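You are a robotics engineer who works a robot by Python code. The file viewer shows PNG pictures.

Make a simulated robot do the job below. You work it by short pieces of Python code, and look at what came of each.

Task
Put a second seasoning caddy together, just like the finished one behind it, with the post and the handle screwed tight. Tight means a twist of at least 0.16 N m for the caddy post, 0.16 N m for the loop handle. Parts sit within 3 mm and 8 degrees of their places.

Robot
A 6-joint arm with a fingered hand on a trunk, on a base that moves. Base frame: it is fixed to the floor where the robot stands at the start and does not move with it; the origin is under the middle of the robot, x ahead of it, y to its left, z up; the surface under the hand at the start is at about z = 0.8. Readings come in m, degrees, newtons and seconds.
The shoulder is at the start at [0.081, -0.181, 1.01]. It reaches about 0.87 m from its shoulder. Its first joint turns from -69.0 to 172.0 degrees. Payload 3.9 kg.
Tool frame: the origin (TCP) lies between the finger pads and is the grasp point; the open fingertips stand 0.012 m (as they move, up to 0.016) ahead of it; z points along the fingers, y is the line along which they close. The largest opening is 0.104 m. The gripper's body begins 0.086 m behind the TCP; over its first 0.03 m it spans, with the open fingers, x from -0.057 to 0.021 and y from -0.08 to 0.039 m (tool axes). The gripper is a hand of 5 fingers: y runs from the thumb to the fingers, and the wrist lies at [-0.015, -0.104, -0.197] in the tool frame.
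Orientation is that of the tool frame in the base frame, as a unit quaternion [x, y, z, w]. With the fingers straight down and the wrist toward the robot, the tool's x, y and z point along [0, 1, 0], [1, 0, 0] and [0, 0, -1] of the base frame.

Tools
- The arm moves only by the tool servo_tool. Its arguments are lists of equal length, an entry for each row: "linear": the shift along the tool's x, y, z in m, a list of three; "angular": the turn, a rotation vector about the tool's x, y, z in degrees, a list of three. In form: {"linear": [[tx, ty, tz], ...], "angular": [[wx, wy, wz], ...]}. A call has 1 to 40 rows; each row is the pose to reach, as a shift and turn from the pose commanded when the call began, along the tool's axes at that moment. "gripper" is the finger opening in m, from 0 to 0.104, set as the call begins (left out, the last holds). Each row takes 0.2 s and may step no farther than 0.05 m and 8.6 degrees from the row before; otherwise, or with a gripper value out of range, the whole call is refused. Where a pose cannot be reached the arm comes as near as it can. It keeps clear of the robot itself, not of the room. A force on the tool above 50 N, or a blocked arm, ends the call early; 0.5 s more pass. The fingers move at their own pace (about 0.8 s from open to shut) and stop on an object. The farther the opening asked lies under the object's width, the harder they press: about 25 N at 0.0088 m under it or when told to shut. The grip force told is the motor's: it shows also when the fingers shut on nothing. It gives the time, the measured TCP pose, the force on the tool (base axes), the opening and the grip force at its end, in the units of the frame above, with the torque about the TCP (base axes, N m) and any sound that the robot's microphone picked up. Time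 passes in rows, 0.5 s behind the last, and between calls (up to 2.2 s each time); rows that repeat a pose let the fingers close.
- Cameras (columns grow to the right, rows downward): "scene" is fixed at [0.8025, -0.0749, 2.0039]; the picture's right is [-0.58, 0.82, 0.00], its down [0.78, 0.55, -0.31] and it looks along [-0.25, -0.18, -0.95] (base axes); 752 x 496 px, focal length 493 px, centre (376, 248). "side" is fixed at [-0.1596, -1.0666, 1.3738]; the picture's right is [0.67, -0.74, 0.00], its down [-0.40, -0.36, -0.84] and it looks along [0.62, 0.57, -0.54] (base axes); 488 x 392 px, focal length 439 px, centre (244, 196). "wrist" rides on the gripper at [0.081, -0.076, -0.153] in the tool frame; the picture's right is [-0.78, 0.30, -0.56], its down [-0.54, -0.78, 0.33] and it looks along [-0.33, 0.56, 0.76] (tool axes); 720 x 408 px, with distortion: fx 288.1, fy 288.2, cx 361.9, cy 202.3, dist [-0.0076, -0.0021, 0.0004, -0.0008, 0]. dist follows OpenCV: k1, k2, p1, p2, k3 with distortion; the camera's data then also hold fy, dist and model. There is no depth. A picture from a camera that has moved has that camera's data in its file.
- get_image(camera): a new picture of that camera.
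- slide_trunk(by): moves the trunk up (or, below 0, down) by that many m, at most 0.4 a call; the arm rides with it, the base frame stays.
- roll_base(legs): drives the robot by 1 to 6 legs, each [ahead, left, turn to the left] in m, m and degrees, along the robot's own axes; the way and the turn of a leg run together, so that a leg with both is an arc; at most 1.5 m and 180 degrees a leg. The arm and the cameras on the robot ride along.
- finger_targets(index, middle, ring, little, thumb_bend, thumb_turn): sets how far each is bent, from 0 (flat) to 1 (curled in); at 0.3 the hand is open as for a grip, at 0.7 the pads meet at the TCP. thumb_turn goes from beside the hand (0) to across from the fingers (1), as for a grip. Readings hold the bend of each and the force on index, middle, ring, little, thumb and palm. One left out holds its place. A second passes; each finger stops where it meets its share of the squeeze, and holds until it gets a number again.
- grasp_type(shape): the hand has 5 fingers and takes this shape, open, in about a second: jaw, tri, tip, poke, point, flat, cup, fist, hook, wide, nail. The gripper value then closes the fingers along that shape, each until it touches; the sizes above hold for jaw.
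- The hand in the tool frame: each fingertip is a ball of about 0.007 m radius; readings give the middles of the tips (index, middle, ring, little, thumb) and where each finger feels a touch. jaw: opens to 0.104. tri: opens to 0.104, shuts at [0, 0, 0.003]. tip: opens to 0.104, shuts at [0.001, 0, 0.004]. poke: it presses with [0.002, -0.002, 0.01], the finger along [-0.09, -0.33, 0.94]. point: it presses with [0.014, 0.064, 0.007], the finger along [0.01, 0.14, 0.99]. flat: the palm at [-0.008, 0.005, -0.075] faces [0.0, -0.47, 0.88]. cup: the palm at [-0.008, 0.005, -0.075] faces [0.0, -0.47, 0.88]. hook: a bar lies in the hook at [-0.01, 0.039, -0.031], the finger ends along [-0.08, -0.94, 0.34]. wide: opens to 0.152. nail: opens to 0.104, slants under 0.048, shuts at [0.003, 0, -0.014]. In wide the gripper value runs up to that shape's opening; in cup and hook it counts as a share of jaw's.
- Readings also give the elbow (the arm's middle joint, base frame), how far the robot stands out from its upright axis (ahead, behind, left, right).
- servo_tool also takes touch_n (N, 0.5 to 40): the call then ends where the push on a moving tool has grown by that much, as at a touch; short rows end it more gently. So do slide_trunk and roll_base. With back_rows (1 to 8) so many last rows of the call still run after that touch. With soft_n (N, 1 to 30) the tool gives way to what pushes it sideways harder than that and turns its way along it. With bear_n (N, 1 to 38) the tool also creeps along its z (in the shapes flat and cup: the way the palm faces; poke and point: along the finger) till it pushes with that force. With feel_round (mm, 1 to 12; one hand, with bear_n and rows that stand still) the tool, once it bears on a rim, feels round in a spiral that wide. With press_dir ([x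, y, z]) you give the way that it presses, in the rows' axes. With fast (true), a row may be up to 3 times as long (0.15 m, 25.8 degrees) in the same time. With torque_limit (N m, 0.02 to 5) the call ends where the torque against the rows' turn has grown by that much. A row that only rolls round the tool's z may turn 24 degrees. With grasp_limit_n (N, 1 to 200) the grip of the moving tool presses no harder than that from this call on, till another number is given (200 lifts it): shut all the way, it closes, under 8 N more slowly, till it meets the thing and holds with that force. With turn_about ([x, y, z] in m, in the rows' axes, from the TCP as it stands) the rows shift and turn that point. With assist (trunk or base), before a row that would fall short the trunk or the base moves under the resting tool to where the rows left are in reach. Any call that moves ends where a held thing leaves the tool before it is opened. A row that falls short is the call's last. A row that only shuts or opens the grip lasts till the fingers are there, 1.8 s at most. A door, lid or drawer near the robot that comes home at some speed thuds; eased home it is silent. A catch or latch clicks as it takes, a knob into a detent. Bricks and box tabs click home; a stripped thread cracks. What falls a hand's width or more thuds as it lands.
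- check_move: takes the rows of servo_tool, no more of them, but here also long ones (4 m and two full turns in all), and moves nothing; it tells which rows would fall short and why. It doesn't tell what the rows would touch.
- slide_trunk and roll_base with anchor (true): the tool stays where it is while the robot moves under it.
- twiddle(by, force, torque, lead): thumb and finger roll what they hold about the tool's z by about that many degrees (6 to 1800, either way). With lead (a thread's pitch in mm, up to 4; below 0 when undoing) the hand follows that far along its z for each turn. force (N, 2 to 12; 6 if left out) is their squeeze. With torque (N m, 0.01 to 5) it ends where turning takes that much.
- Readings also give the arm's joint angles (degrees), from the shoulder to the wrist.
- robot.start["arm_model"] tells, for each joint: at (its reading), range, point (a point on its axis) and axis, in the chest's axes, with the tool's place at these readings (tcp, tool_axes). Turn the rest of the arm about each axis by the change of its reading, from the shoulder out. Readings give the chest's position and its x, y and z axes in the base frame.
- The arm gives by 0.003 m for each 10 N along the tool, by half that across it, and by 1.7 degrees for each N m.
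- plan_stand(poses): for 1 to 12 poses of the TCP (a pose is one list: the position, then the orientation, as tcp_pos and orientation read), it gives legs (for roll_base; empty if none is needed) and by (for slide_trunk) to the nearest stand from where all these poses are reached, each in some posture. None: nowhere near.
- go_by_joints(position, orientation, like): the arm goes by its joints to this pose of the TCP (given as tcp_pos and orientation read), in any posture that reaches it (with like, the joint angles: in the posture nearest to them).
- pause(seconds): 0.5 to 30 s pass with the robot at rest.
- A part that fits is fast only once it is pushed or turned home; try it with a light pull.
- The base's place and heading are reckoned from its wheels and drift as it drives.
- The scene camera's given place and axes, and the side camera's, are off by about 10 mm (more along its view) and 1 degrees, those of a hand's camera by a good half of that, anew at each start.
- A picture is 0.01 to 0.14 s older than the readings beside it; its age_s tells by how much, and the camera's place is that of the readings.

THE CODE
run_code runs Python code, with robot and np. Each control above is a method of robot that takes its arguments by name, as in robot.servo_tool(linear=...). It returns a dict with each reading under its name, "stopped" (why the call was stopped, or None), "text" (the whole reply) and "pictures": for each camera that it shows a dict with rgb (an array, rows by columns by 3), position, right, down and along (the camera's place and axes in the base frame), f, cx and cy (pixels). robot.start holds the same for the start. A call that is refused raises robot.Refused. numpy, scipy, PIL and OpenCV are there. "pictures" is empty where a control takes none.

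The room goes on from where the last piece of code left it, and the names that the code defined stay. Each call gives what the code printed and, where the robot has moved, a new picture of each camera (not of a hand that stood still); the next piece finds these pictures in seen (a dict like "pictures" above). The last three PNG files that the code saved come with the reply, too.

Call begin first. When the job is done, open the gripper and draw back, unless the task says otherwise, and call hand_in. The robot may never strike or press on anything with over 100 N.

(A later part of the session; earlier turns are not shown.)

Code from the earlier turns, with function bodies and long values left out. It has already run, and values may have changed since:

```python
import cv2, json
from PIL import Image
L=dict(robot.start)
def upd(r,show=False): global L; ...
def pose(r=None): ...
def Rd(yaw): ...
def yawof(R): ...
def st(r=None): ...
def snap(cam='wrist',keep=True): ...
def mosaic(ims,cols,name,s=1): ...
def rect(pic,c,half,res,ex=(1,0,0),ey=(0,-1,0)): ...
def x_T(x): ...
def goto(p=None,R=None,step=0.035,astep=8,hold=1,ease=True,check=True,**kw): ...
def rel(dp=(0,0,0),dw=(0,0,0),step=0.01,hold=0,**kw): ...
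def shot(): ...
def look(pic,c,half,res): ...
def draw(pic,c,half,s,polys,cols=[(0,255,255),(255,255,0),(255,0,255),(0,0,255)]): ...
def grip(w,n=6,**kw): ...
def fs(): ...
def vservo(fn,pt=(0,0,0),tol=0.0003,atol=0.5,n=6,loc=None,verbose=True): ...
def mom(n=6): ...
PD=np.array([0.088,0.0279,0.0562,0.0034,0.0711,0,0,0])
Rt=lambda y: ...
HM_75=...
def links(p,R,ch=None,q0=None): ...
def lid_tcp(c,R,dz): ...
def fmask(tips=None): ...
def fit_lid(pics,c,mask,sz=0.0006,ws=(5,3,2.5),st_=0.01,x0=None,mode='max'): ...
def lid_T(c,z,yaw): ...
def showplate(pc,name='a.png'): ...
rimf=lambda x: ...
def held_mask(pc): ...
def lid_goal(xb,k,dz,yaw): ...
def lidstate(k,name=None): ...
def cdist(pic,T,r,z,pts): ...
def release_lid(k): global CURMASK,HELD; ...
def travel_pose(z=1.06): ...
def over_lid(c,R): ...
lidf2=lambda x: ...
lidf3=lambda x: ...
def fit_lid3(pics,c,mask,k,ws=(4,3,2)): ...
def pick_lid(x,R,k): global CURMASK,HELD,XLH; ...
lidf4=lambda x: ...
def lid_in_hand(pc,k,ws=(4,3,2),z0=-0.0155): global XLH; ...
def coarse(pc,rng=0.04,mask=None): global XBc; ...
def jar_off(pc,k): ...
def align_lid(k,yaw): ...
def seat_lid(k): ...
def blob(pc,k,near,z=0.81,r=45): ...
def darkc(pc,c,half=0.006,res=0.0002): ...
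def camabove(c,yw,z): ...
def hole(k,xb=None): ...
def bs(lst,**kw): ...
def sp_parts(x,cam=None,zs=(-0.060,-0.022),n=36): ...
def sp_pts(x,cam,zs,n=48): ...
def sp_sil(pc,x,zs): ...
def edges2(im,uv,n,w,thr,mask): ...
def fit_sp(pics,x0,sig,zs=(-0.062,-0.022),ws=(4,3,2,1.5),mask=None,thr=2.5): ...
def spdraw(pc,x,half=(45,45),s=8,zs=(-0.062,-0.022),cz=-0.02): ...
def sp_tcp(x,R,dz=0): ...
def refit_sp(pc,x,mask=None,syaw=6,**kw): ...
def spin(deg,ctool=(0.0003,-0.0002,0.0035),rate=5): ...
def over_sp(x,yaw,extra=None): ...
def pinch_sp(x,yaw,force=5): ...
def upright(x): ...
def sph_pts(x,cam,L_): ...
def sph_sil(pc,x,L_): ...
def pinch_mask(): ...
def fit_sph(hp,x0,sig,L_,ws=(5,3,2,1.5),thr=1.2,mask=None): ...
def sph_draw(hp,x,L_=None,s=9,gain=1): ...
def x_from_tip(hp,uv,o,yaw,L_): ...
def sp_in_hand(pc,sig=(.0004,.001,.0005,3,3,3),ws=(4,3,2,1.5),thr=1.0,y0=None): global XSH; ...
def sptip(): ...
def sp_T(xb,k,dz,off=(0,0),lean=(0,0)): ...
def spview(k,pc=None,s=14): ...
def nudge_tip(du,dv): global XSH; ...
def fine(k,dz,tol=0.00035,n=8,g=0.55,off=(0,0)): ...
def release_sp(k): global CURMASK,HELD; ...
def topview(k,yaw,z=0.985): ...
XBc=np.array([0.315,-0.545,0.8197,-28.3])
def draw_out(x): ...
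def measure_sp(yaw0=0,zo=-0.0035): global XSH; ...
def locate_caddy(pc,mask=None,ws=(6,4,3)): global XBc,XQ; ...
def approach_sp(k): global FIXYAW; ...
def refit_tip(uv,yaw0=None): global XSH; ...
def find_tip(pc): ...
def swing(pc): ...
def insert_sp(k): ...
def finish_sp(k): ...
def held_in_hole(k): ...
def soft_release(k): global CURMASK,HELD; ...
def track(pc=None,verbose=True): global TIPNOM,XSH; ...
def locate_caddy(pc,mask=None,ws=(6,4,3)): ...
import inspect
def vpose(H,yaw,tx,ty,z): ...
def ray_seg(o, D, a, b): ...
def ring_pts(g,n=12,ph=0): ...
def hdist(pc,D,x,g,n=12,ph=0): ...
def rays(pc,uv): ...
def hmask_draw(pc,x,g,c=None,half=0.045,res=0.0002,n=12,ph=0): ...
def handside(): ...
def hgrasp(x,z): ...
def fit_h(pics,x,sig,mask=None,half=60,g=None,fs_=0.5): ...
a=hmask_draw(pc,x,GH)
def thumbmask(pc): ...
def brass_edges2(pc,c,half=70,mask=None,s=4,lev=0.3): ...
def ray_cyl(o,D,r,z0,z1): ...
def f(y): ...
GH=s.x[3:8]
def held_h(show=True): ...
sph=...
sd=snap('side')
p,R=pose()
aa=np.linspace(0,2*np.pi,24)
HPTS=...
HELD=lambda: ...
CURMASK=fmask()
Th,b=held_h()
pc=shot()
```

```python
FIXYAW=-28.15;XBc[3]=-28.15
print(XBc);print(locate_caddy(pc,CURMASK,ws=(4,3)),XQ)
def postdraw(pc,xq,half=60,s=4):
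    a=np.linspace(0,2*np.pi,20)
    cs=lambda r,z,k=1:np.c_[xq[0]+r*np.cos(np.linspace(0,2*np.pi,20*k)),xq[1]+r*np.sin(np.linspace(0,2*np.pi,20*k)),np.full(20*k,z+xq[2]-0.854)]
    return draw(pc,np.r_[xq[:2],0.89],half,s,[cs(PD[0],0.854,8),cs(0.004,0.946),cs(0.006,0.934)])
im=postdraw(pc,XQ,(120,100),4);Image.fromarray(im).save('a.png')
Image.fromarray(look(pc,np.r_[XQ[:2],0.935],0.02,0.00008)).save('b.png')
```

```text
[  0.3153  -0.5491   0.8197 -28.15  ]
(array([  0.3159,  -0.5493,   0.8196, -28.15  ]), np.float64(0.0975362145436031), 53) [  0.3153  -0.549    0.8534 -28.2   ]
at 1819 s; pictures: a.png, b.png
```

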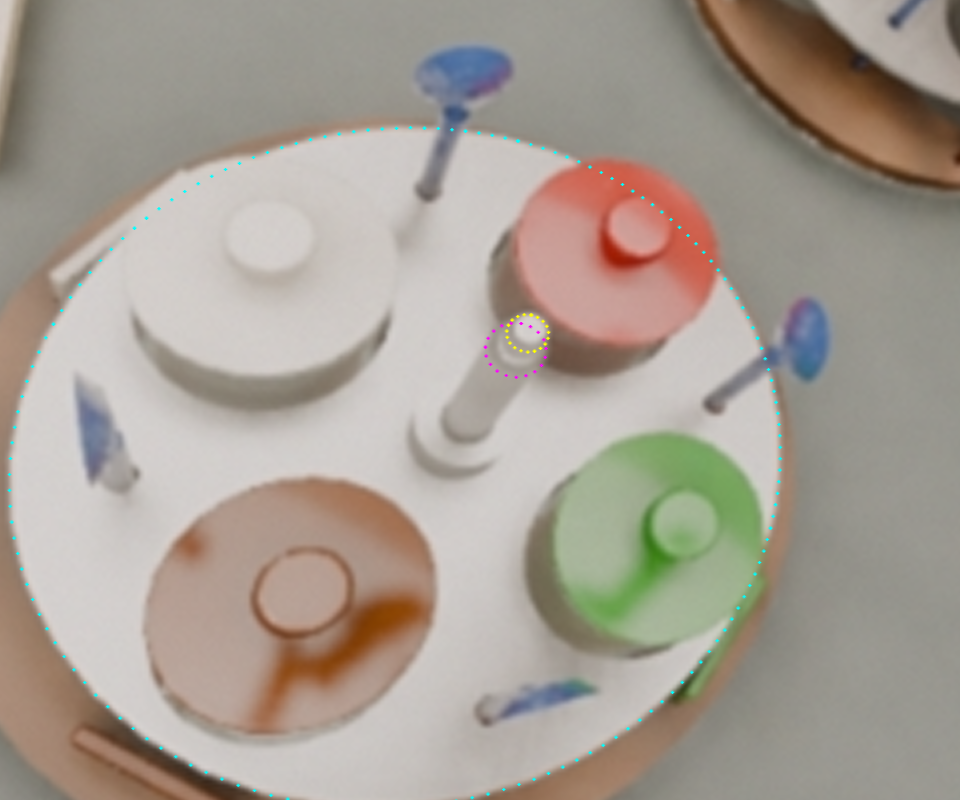

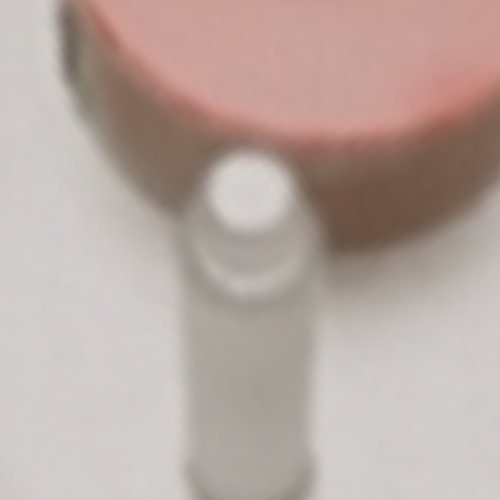

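```python
PP=[];ims=[]
for yw,z in((-20,1.0),(20,1.0),(55,1.0)):
    p=camabove(XQ[:2],yw,z);print(p,links(p,Rd(yw))[0])
for yw,z in((-20,1.0),(20,1.0)):
    p=camabove(XQ[:2],yw,z);goto(p,Rd(yw),hold=2);pc=shot();print(locate_caddy(pc,CURMASK),XQ);PP.append((pc,XQ.copy()))
    im=rect(pc,np.r_[XQ[:2],XQ[2]+0.092],0.016,0.00008).copy()
    for r_ in(0.004,0.006):cv2.circle(im,(200,200),int(r_/0.00008),(255,0,0),1)
    ims.append(im)
mosaic(ims,2,'a.png');fs()
```

```text
[ 0.359  -0.6511  1.    ] [ 45.  30.   0.  65.  31. -75. -13.]
[ 0.4144 -0.5992  1.    ] [ 70.  24.   0.  25.  41. -78. -63.]
[ 0.4252 -0.5332  1.    ] [ 83.  18.   0.   2.  38. -89. -97.]
  (plate fit weak, last pose kept)
(array([  0.3159,  -0.5493,   0.8197, -28.15  ]), 9, 0) [  0.3153  -0.549    0.8534 -28.2   ]
(array([  0.3154,  -0.5484,   0.8199, -28.15  ]), np.float64(0.07952610048260414), 22) [  0.3147  -0.5482   0.8537 -28.2   ]
w 0.0125 g 8.2 ff [4.5, 3.3, 0.1, 0.0, 6.9, 0.0] tips [[6.0, 14.2, 4.4], [-11.2, 14.0, 4.7], [-0.5, -15.3, 3.8]] F [-0.7, -0.4, -0.1] M [0.02, 0.0, 0.0]
at 1823 s; pictures: scene, wrist, side, a.png
```

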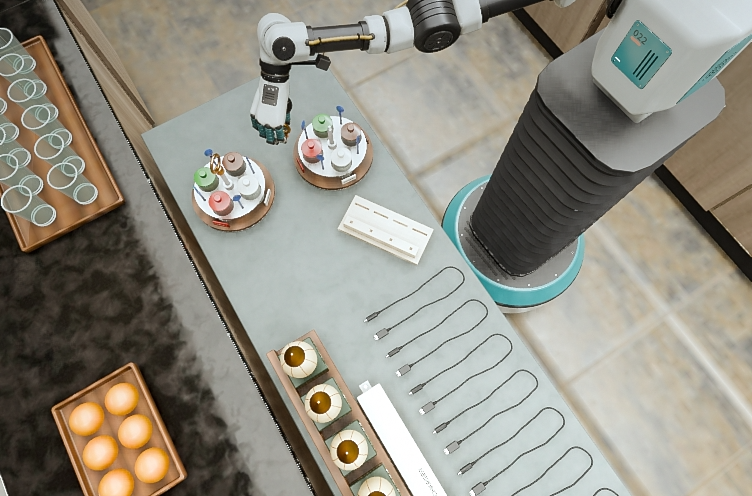

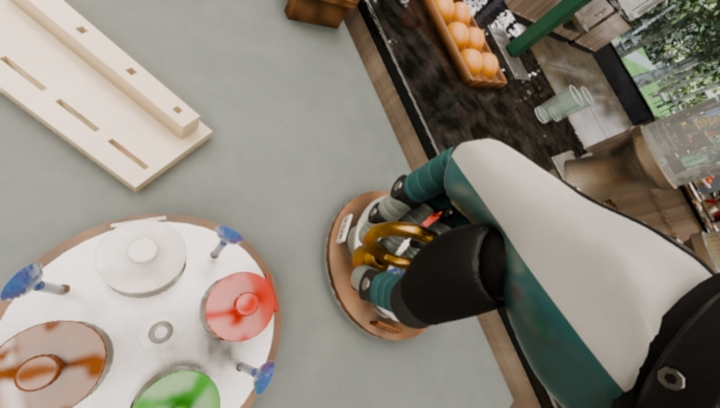

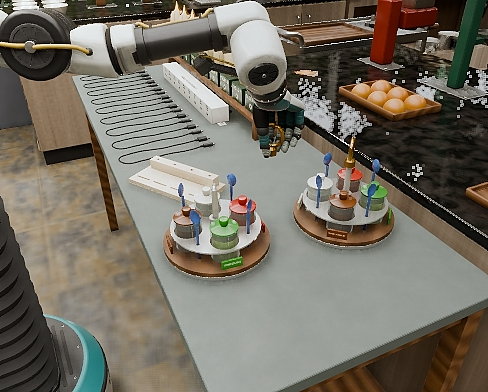

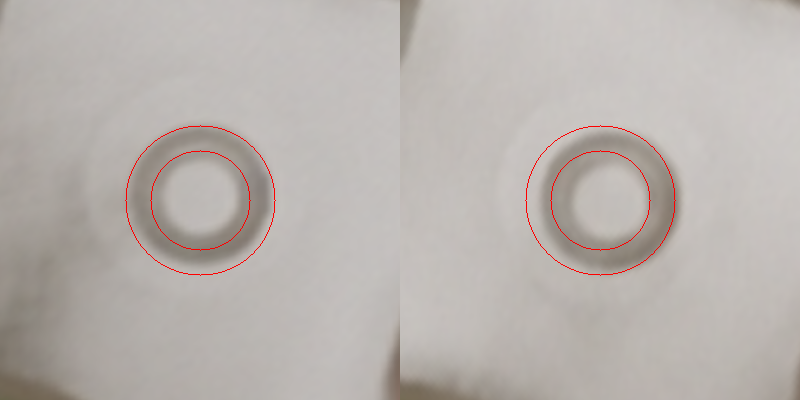

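```python
q=None
for yw in(55,50,0,-60,-125,-130):
    q,pt=links(np.r_[XBc[:2],0.948],Rd(yw),q0=q);print(yw,q,pt[[2,4]].tolist())
def hpose(xb,yaw,zfoot,tilt=0.5):
    # tool pose that puts the held handle's foot on the post's axis
    ax=Th[:3,2];w=np.cross(ax,[0,0,-1.]);R=Rd(yaw)@cv2.Rodrigues(w*tilt)[0]
    T=np.eye(4);T[:3,:3]=R;T[:3,3]=np.r_[xb[:2],zfoot]-R@Th[:3,3];return T
goto([0.30,-0.60,1.02],Rd(20),hold=2);Th,b=held_h()
T=hpose(XBc,52,0.985);goto(T[:3,3],T[:3,:3],hold=2);st()
pc=shot();print(locate_caddy(pc,CURMASK),XQ)
Image.fromarray(postdraw(pc,XQ,(120,100),4)).save('a.png')
```

```text
55 [  47.   30.    0.   56.   59. -103.  -82.] [[0.055, -0.41, 1.128], [0.268, -0.643, 1.145]]
50 [  44.   31.    0.   61.   61. -101.  -76.] [[0.042, -0.411, 1.118], [0.26, -0.638, 1.145]]
0 [ 23.  34.   0.  91.  46. -78. -18.] [[-0.04, -0.394, 1.061], [0.211, -0.563, 1.145]]
-60 [ 23.  16.   0.  92.  -7. -85.  36.] [[0.01, -0.312, 1.023], [0.25, -0.465, 1.145]]
-125 [  42.    6.    0.   60.  -33. -106.   93.] [[0.111, -0.291, 1.078], [0.363, -0.454, 1.145]]
-130 [  44.    6.    0.   56.  -33. -108.   97.] [[0.119, -0.294, 1.086], [0.371, -0.459, 1.145]]
tips centre [-2.4  1.1 15.6] foot in tool [-3.1  0.4 11.7] yaw 0.9 axis in tool [-1.7  0.6] 0.34 162
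p [ 0.312  -0.5467  0.9961] yaw 52.3 z [ 0.016 -0.001 -1.   ] F [0.5, 0.0, -0.8] M [-0.02, 0.01, 0.0] w 0.0125 g 8.2 q [44.4, 33.2, 0.0, 68.8, 64.7, -106.4, -70.9]
(array([  0.3155,  -0.5498,   0.8205, -28.15  ]), np.float64(0.07274100183228138), 59) [  0.3148  -0.5496   0.8543 -28.2   ]
at 1826 s; pictures: scene, wrist, side, a.png
```

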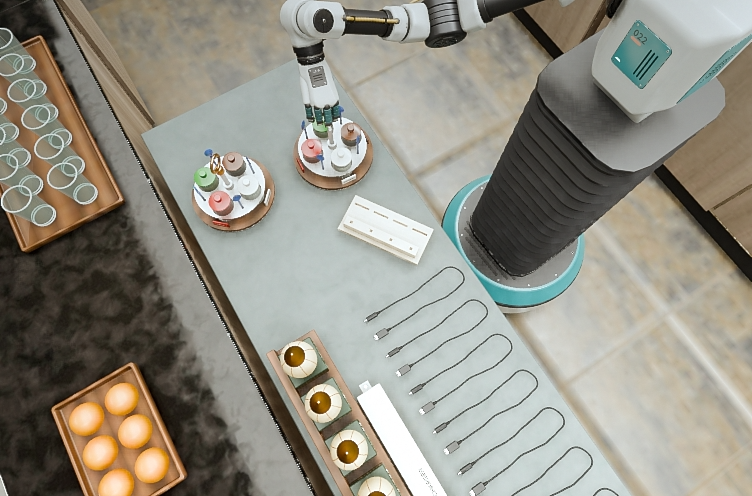

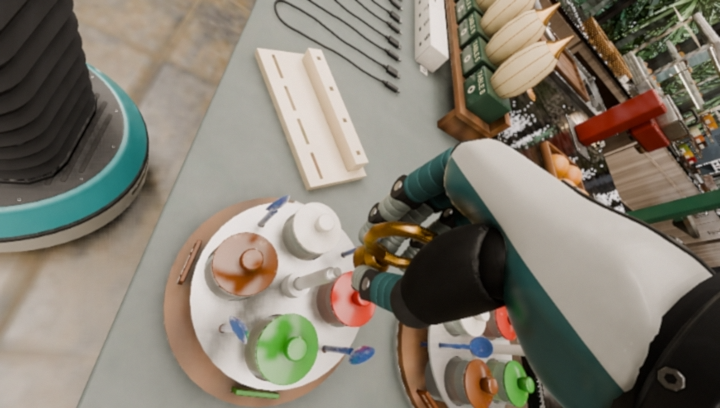

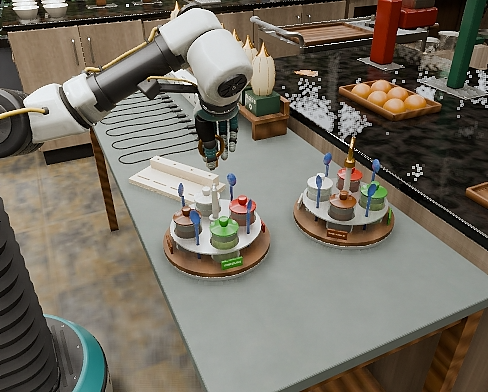

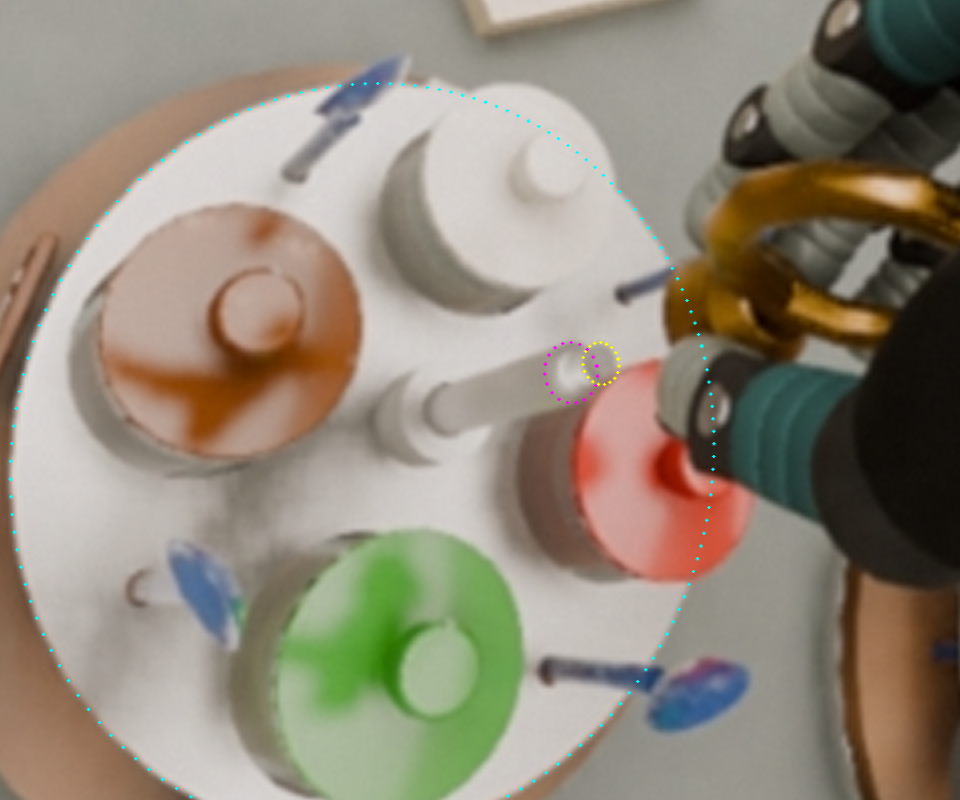

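```python
T=hpose(XBc,52,0.962);goto(T[:3,3],T[:3,:3],step=0.008,hold=2,touch_n=2)
pc,xb,e=vservo(lambda xb:hpose(xb,52,0.952),pt=Th[:3,3],tol=0.0004,atol=0.7,n=6,loc=locate_caddy);st();fs()
sd=snap('side')
mosaic([postdraw(pc,XQ,(75,75),4),look(sd,np.r_[XBc[:2],0.95],0.045,0.00015)[:600,:600]],2,'a.png')
```

```text
err mm [  0.23  -0.31 -11.12] deg [-0.12  0.06 -0.29] fit 0.10 55
 err mm [-0.13 -0.43 -0.  ] deg [-0.1   0.1  -0.34] fit 0.10 55
 err mm [-0.02 -0.23 -0.11] deg [-0.1   0.11 -0.33] fit 0.07 56
p [ 0.3139 -0.5478  0.963 ] yaw 52.3 z [ 0.016 -0.003 -1.   ] F [-0.7, 0.1, -1.1] M [0.04, -0.02, 0.0] w 0.0132 g 8.0 q [43.4, 32.0, 0.0, 64.5, 62.7, -103.2, -75.1]
w 0.0132 g 8.0 ff [4.0, 4.3, 0.0, 0.0, 7.3, 0.1] tips [[6.0, 14.2, 4.4], [-10.5, 14.1, 4.2], [0.1, -14.8, 3.4]] F [-0.7, 0.1, -1.1] M [0.04, -0.02, 0.0]
at 1829 s; pictures: scene, wrist, side, a.png
```

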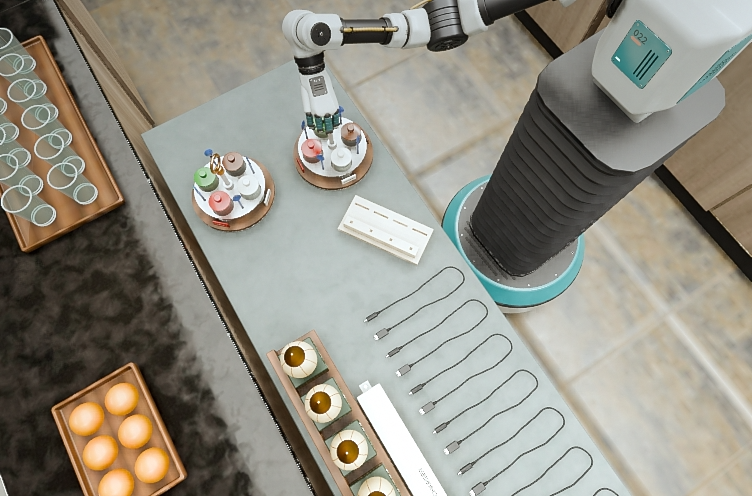

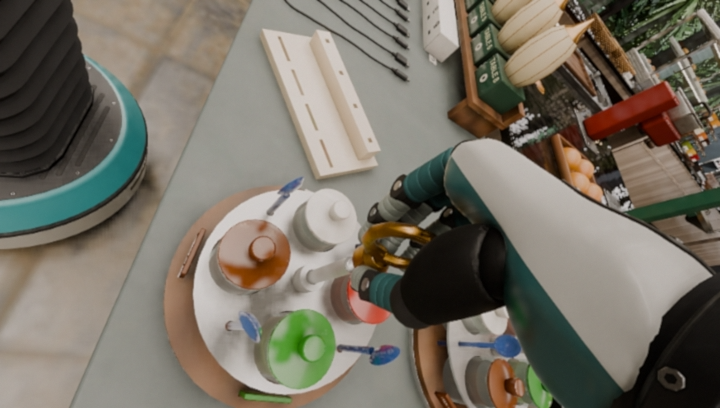

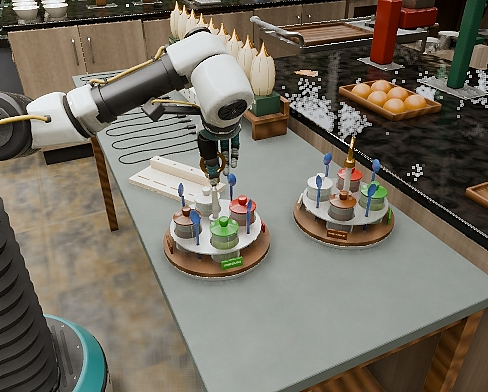

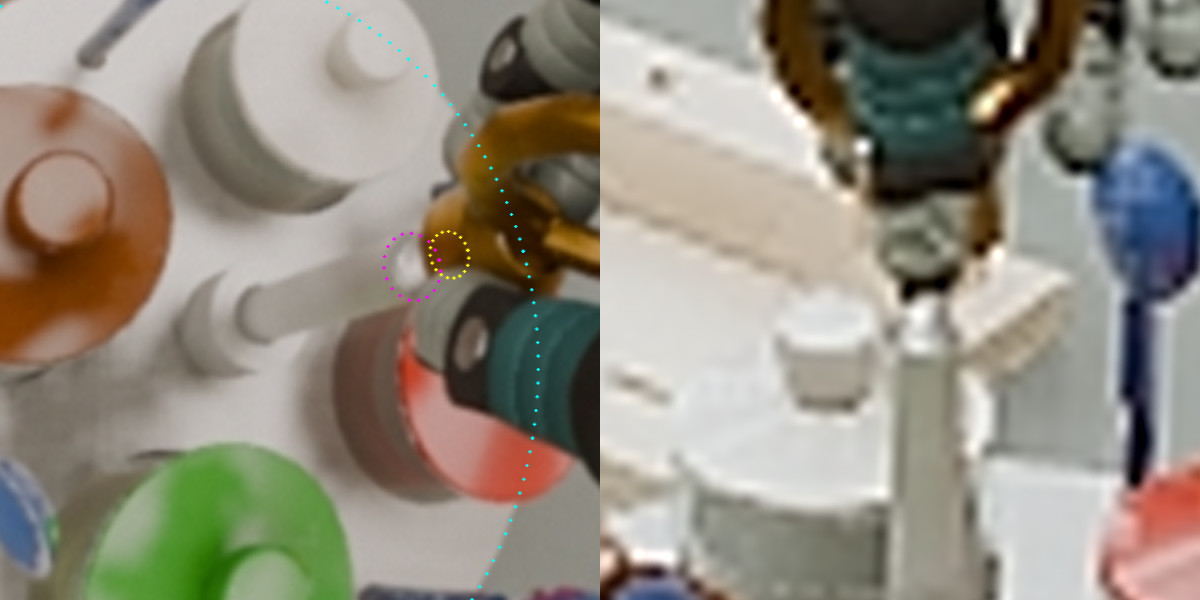

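```python
M0,F0=mom(4);print(M0,F0)
for i in range(4):
    r=rel([0,0,-0.004],step=0.001,touch_n=2.0,hold=1);st();fs();print('foot z',(pose()[0]+pose()[1]@Th[:3,3]).round(4),[l for l in r['text'].split('\n') if 'sound' in l or 'heard' in l])
    if r['stopped']:break
print(mom(4))
Th2,b=held_h();sd=snap('side')
mosaic([b,look(sd,np.r_[XBc[:2],0.95],0.045,0.00015)[:600,:600]],2,'a.png')
```

```text
[ 0.0025  0.01   -0.01  ] [-0.24    0.055  -0.7725]
p [ 0.3141 -0.5488  0.9605] yaw 52.3 z [ 0.016 -0.003 -1.   ] F [0.5, -0.6, -0.4] M [0.0, 0.02, 0.01] w 0.0136 g 7.7 q [43.5, 31.8, 0.0, 63.7, 62.4, -102.8, -75.8]
w 0.0136 g 7.7 ff [4.3, 3.4, 0.0, 0.0, 6.9, 0.0] tips [[6.0, 14.2, 4.4], [-11.8, 14.6, 2.6], [0.1, -14.8, 3.4]] F [0.5, -0.6, -0.4] M [0.0, 0.02, 0.01]
foot z [ 0.317  -0.5504  0.9488] []
p [ 0.3123 -0.548   0.9564] yaw 52.3 z [ 0.016 -0.001 -1.   ] F [0.6, 1.2, -0.1] M [-0.02, -0.02, 0.02] w 0.0136 g 7.7 q [43.3, 31.7, 0.0, 63.4, 62.3, -102.5, -76.1]
w 0.0136 g 7.7 ff [4.3, 3.6, 0.0, 0.1, 6.6, 0.0] tips [[6.0, 14.2, 4.4], [-11.8, 14.6, 2.6], [0.1, -14.8, 3.4]] F [0.6, 1.2, -0.1] M [-0.02, -0.02, 0.02]
foot z [ 0.3152 -0.5495  0.9447] []
STOPPED: stopped in row 5: the force on the tool changed by as much as was asked; the commanded pose now lies on the row's line, as far along as the tool got
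p [ 0.3123 -0.5479  0.9521] yaw 52.3 z [ 0.016 -0.003 -1.   ] F [0.6, 0.7, -2.2] M [0.0, -0.03, 0.01] w 0.0137 g 7.8 q [43.0, 31.6, 0.0, 63.4, 62.2, -102.1, -76.4]
w 0.0137 g 7.8 ff [4.4, 3.8, 0.0, 0.1, 6.4, 0.0] tips [[6.5, 13.9, 4.0], [-10.9, 14.6, 4.0], [0.9, -14.2, 2.5]] F [0.6, 0.7, -2.2] M [0.0, -0.03, 0.01]
foot z [ 0.3152 -0.5495  0.9404] []
(array([ 0.0175, -0.0025,  0.0075]), array([ 0.905 ,  0.6825, -2.34  ]))
tips centre [-2.7  1.1 15.8] foot in tool [-3.   0.4 12.1] yaw 1.9 axis in tool [-1.1  0.5] 0.34 173
at 1837 s; pictures: scene, wrist, side, a.png
```

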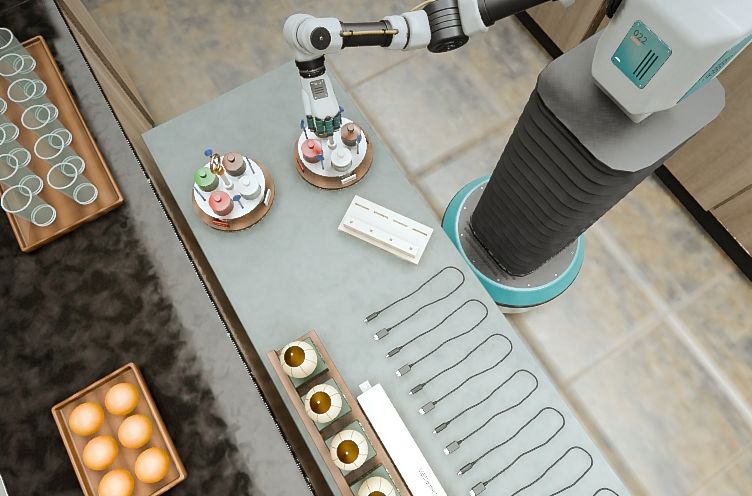

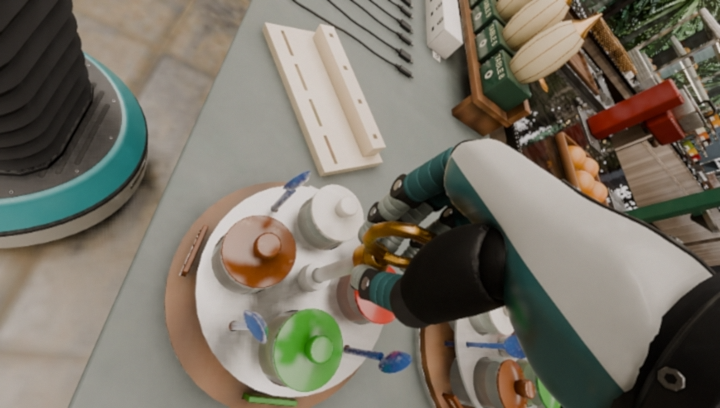

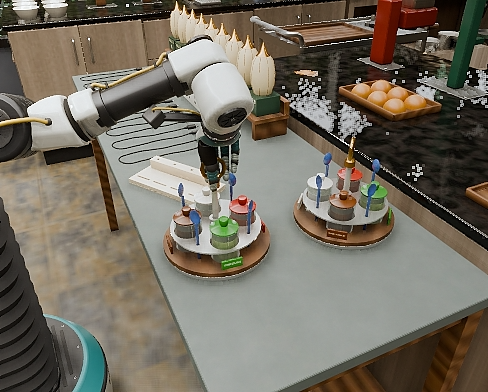

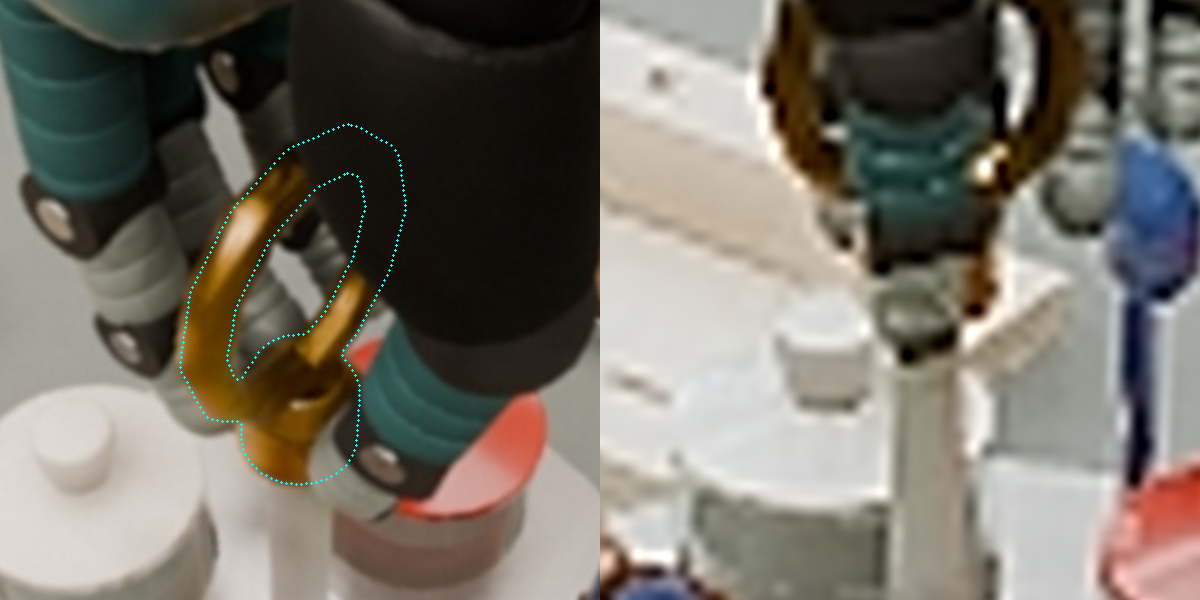

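```python
CB=np.array([-0.003,0.0006,0.0035])
def screw(deg,pitch=0.00125,rate=6,dp=(0,0,0),hold=2,ct=None,**kw):
    R0=pose()[1];w=R0.T@np.array([0,0,-deg]);d=R0.T@(np.array([0,0,-pitch*deg/360])+dp);n=max(1,int(np.ceil(abs(deg)/rate)));ts=[(i+1)/n for i in range(n)]+[1]*hold
    return upd(robot.servo_tool(linear=[(d*t).tolist() for t in ts],angular=[(w*t).tolist() for t in ts],turn_about=list(CB if ct is None else ct),**kw))
def axis_mom(r,ct=None):
    # moment about the handle's axis (the reading is about the TCP)
    F=np.array(r.get('mean force',r['contact_force']));d=pose()[1]@(CB if ct is None else ct)
    return (np.array(r['moment'])-np.cross(d,F))[2],F
def brief(r):
    m,F=axis_mom(r);p,R=pose();print('yaw %.1f'%yawof(R),'axis',(p+R@CB).round(4),'F',F.round(1),'Mz %.2f'%m,'ff',L['finger forces'][:5],'w',L['gripper_width'],r['stopped'] or '')
    return F
YAW0=yawof(pose()[1]);F=np.array([0.9,0.7,-2.3])
for i in range(3):
    r=screw(20,dp=np.clip((F-[0,0,0.5])*0.00015,-0.0005,0.0005),rate=5);F=brief(r)
    if np.linalg.norm(F[:2])>4 or r['stopped']:break
Th2,b=held_h();mosaic([b],1,'a.png')
```

```text
yaw 32.4 axis [ 0.316  -0.5482  0.9487] F [-0.8  1.2 -0.8] Mz 0.04 ff [4.7, 3.0, 0.0, 0.1, 6.9] w 0.0136 
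yaw 12.2 axis [ 0.3163 -0.5484  0.9496] F [-0.1  0.4 -0. ] Mz 0.02 ff [4.1, 3.2, 0.1, 0.0, 7.1] w 0.013 
yaw -7.9 axis [ 0.316  -0.5491  0.9484] F [ 0.4  1.8 -0.7] Mz 0.06 ff [4.7, 3.4, 0.0, 0.1, 6.8] w 0.0126 
tips centre [-2.9  0.6 15.8] foot in tool [-2.9  0.5 12.7] yaw 3.8 axis in tool [-1.5  0.8] 0.36 171
at 1842 s; pictures: scene, wrist, side, a.png
```

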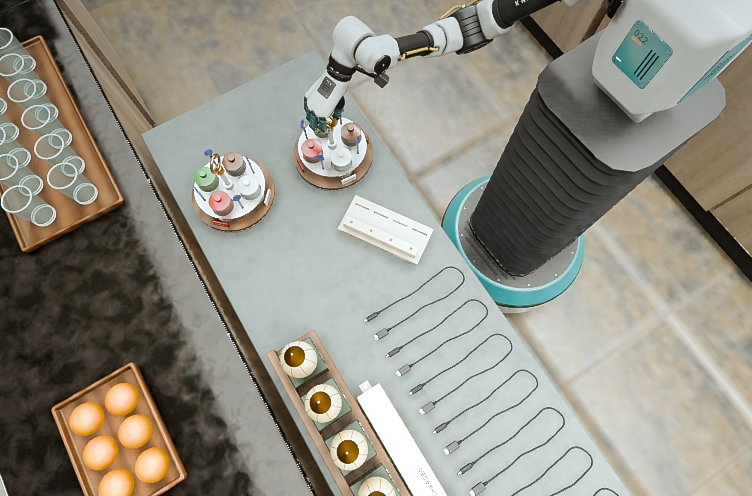

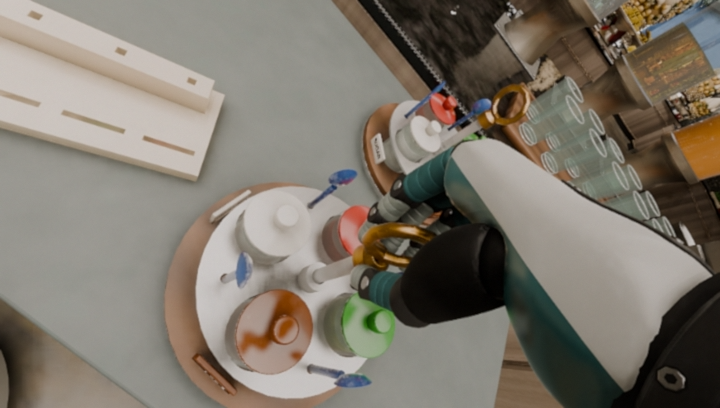

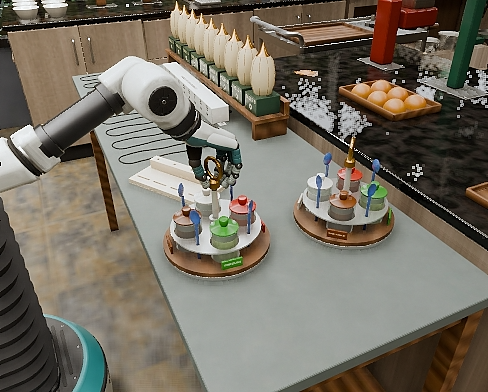

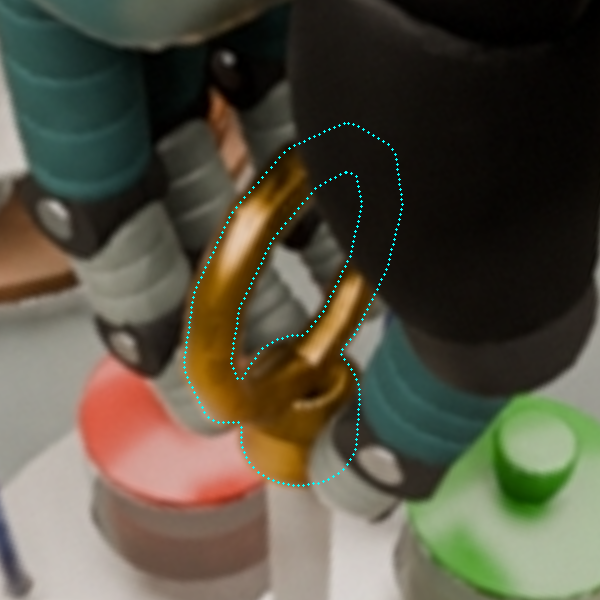

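```python
for i in range(4):
    r=screw(30,dp=np.clip((F-[0,0,0.5])*0.00015,-0.0005,0.0005),rate=5);F=brief(r)
    if np.linalg.norm(F[:2])>4 or r['stopped']:break
st();Th2,b=held_h();mosaic([b],1,'a.png')
```

```text
yaw -37.8 axis [ 0.3164 -0.549   0.9495] F [1.1 2.  0.1] Mz 0.03 ff [4.7, 3.6, 0.0, 0.0, 7.4] w 0.0126 
yaw -67.8 axis [ 0.3164 -0.548   0.9491] F [ 0.9  1.  -0.4] Mz -0.01 ff [4.1, 3.6, 0.0, 0.0, 7.3] w 0.0125 
yaw -97.9 axis [ 0.316  -0.5483  0.9494] F [ 1.6 -1.1  0.6] Mz 0.05 ff [4.7, 4.4, 0.1, 0.0, 6.6] w 0.012 
yaw -127.8 axis [ 0.3167 -0.5488  0.948 ] F [ 1.4 -1.6  0.5] Mz 0.03 ff [4.4, 4.6, 0.1, 0.0, 7.4] w 0.0134 
p [ 0.3195 -0.5502  0.9515] yaw -127.8 z [-0.016  0.003 -1.   ] F [1.7, -1.3, 0.2] M [-0.05, 0.04, 0.03] w 0.0134 g 7.8 q [44.4, 5.7, 0.0, 56.3, -33.9, -107.7, 94.8]
tips centre [-2.9  1.  15.4] foot in tool [-3.1  0.2 12.4] yaw 5.3 axis in tool [-1.2  1. ] 0.27 140
at 1849 s; pictures: scene, wrist, side, a.png
```

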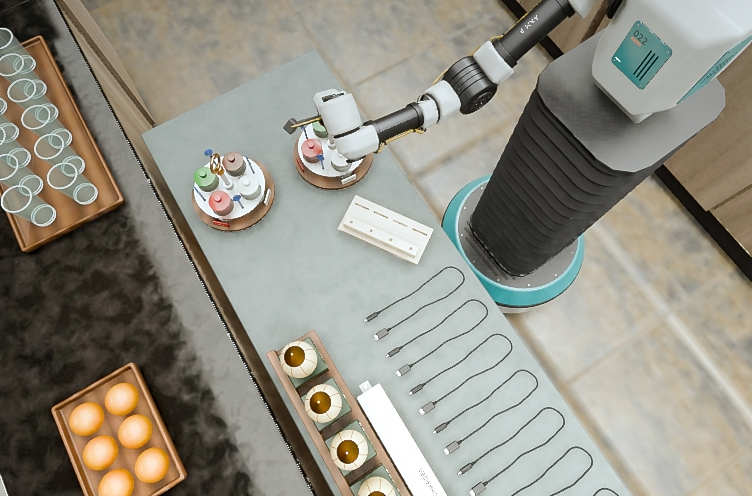

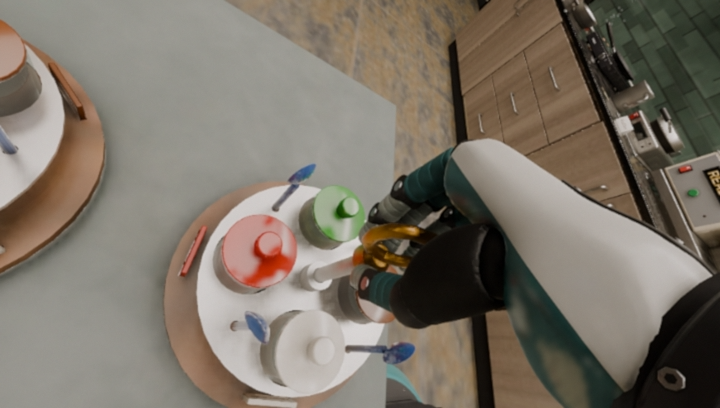

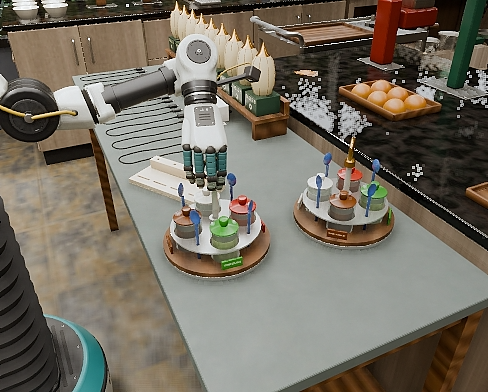

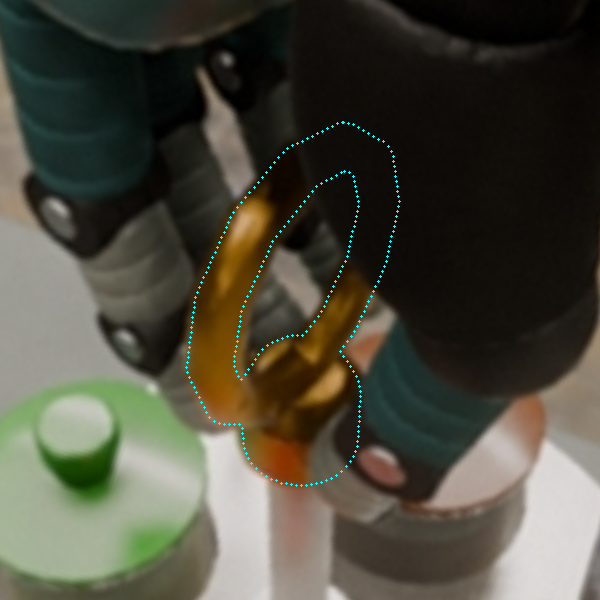

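```python
grip(0.0,n=2,grasp_limit_n=2);grip(0.03,n=3);grip(0.068,n=4);fs()
HELD=None
rel([0,0,0.008],step=0.004,hold=1,touch_n=2)
def see_handle(yaw_guess,zfoot=0.939):
    global CURMASK,HELD
    CURMASK=fmask();pc=shot();x0=np.r_[XBc[:2],zfoot,yaw_guess]
    HELD=lambda:(np.linalg.inv(pc['T'])@x_T(x0)@np.c_[HPTS,np.ones(len(HPTS))].T).T[:,:3]
    xb,m,n=locate_caddy(pc,CURMASK);HELD=None
    x,m,n=fit_h([pc],np.r_[xb[:2],zfoot,yaw_guess],[.0004,.0004,0.002,10],thumbmask(pc)|HM_75)
    print('caddy',xb.round(4),'handle',x.round(4),'rel plate z %.4f'%(x[2]-XQ[2]+0.854),m,n);return x,hmask_draw(pc,x,GH,res=0.00015)
x,b=see_handle(-127.8+90+5);mosaic([b],1,'a.png')
```

```text
w 0.0661 g 0.2 ff [0.1, 0.0, 0.0, 0.0, 0.0, 0.0] tips [[6.5, 39.5, 3.7], [-10.5, 41.2, 4.2], [0.3, -42.1, 2.6]] F [-0.2, -0.6, 0.6] M [0.08, 0.0, 0.02]
caddy [  0.3173  -0.5486   0.8205 -28.15  ] handle [  0.3175  -0.5484   0.9406 -32.0602] rel plate z 0.9403 0.15 184
at 1854 s; pictures: scene, wrist, side, a.png
```

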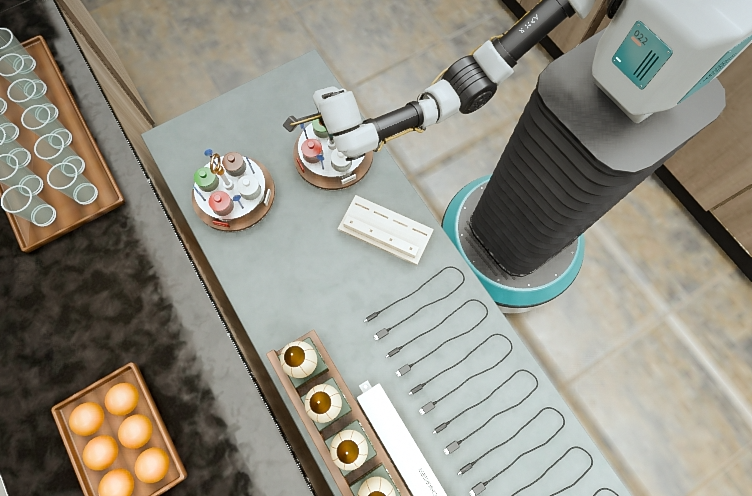

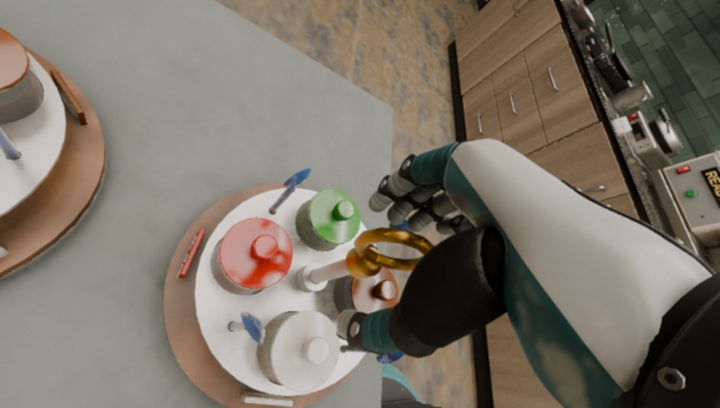

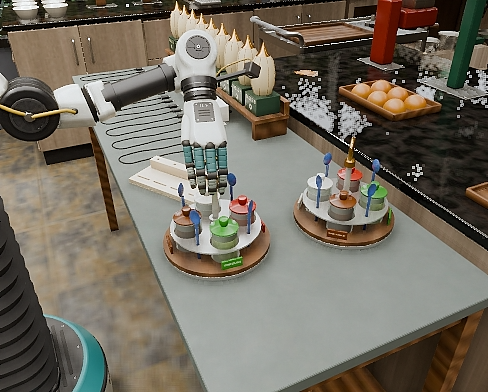

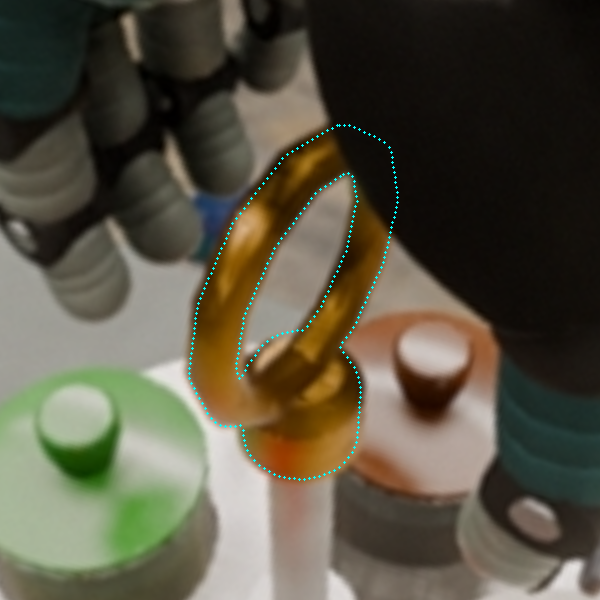

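```python
RING=x[3];TURNED=175.3;ZF=0.9398
Th[:3,3]=[-0.003,0.0006,0.0124]
def regrip(yaw=56):
    global CURMASK,HELD
    y0=yawof(pose()[1]);r=screw(y0-yaw,pitch=0,rate=7,hold=1,touch_n=3)
    if r['stopped']:print('stop in swing');return False
    x,b=see_handle(yaw+90,ZF)
    HELD=lambda:HPTS@Th[:3,:3].T+Th[:3,3]+[0,0,0.004]
    T=hpose(XBc,yaw,ZF,0.3);r=goto(T[:3,3],T[:3,:3],step=0.003,hold=2,check=False)
    grip(0.034,n=4);CURMASK=fmask()
    for i in range(4):
        pc=shot();xb,m,k=locate_caddy(pc,CURMASK);e=np.r_[xb[:2],ZF+xb[2]-0.8203]-(pc['T']@np.r_[Th[:3,3],1])[:3]
        if np.linalg.norm(e[:2])<0.0005 and abs(e[2])<0.0007:break
        rel(e*0.7,hold=2)
    print('regrip err',(e*1000).round(1),m,k)
    if np.linalg.norm(e)>0.0015:return False
    grip(0.024,n=3,grasp_limit_n=5);grip(0.008,n=7,grasp_limit_n=5);r=grip(0.004,n=4,grasp_limit_n=8);brief(r);return x,b
out=regrip();
if out:
    Th2,b=held_h();mosaic([out[1],b],2,'a.png')
```

```text
caddy [  0.3156  -0.5498   0.8208 -28.15  ] handle [  0.315   -0.5495   0.9415 148.1924] rel plate z 0.9408 0.25 174
regrip err [ 0.1 -0.6  0.5] 0.09111945483363204 57
yaw 55.9 axis [ 0.3168 -0.5504  0.9495] F [ 0.1  1.4 -0.2] Mz 0.01 ff [5.1, 3.5, 0.0, 0.0, 6.9] w 0.0135 
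tips centre [-2.3  0.1 16. ] foot in tool [-2.1  0.2 11.8] yaw 2.3 axis in tool [-0.7  0.2] 0.37 188
at 1871 s; pictures: scene, wrist, side, a.png
```

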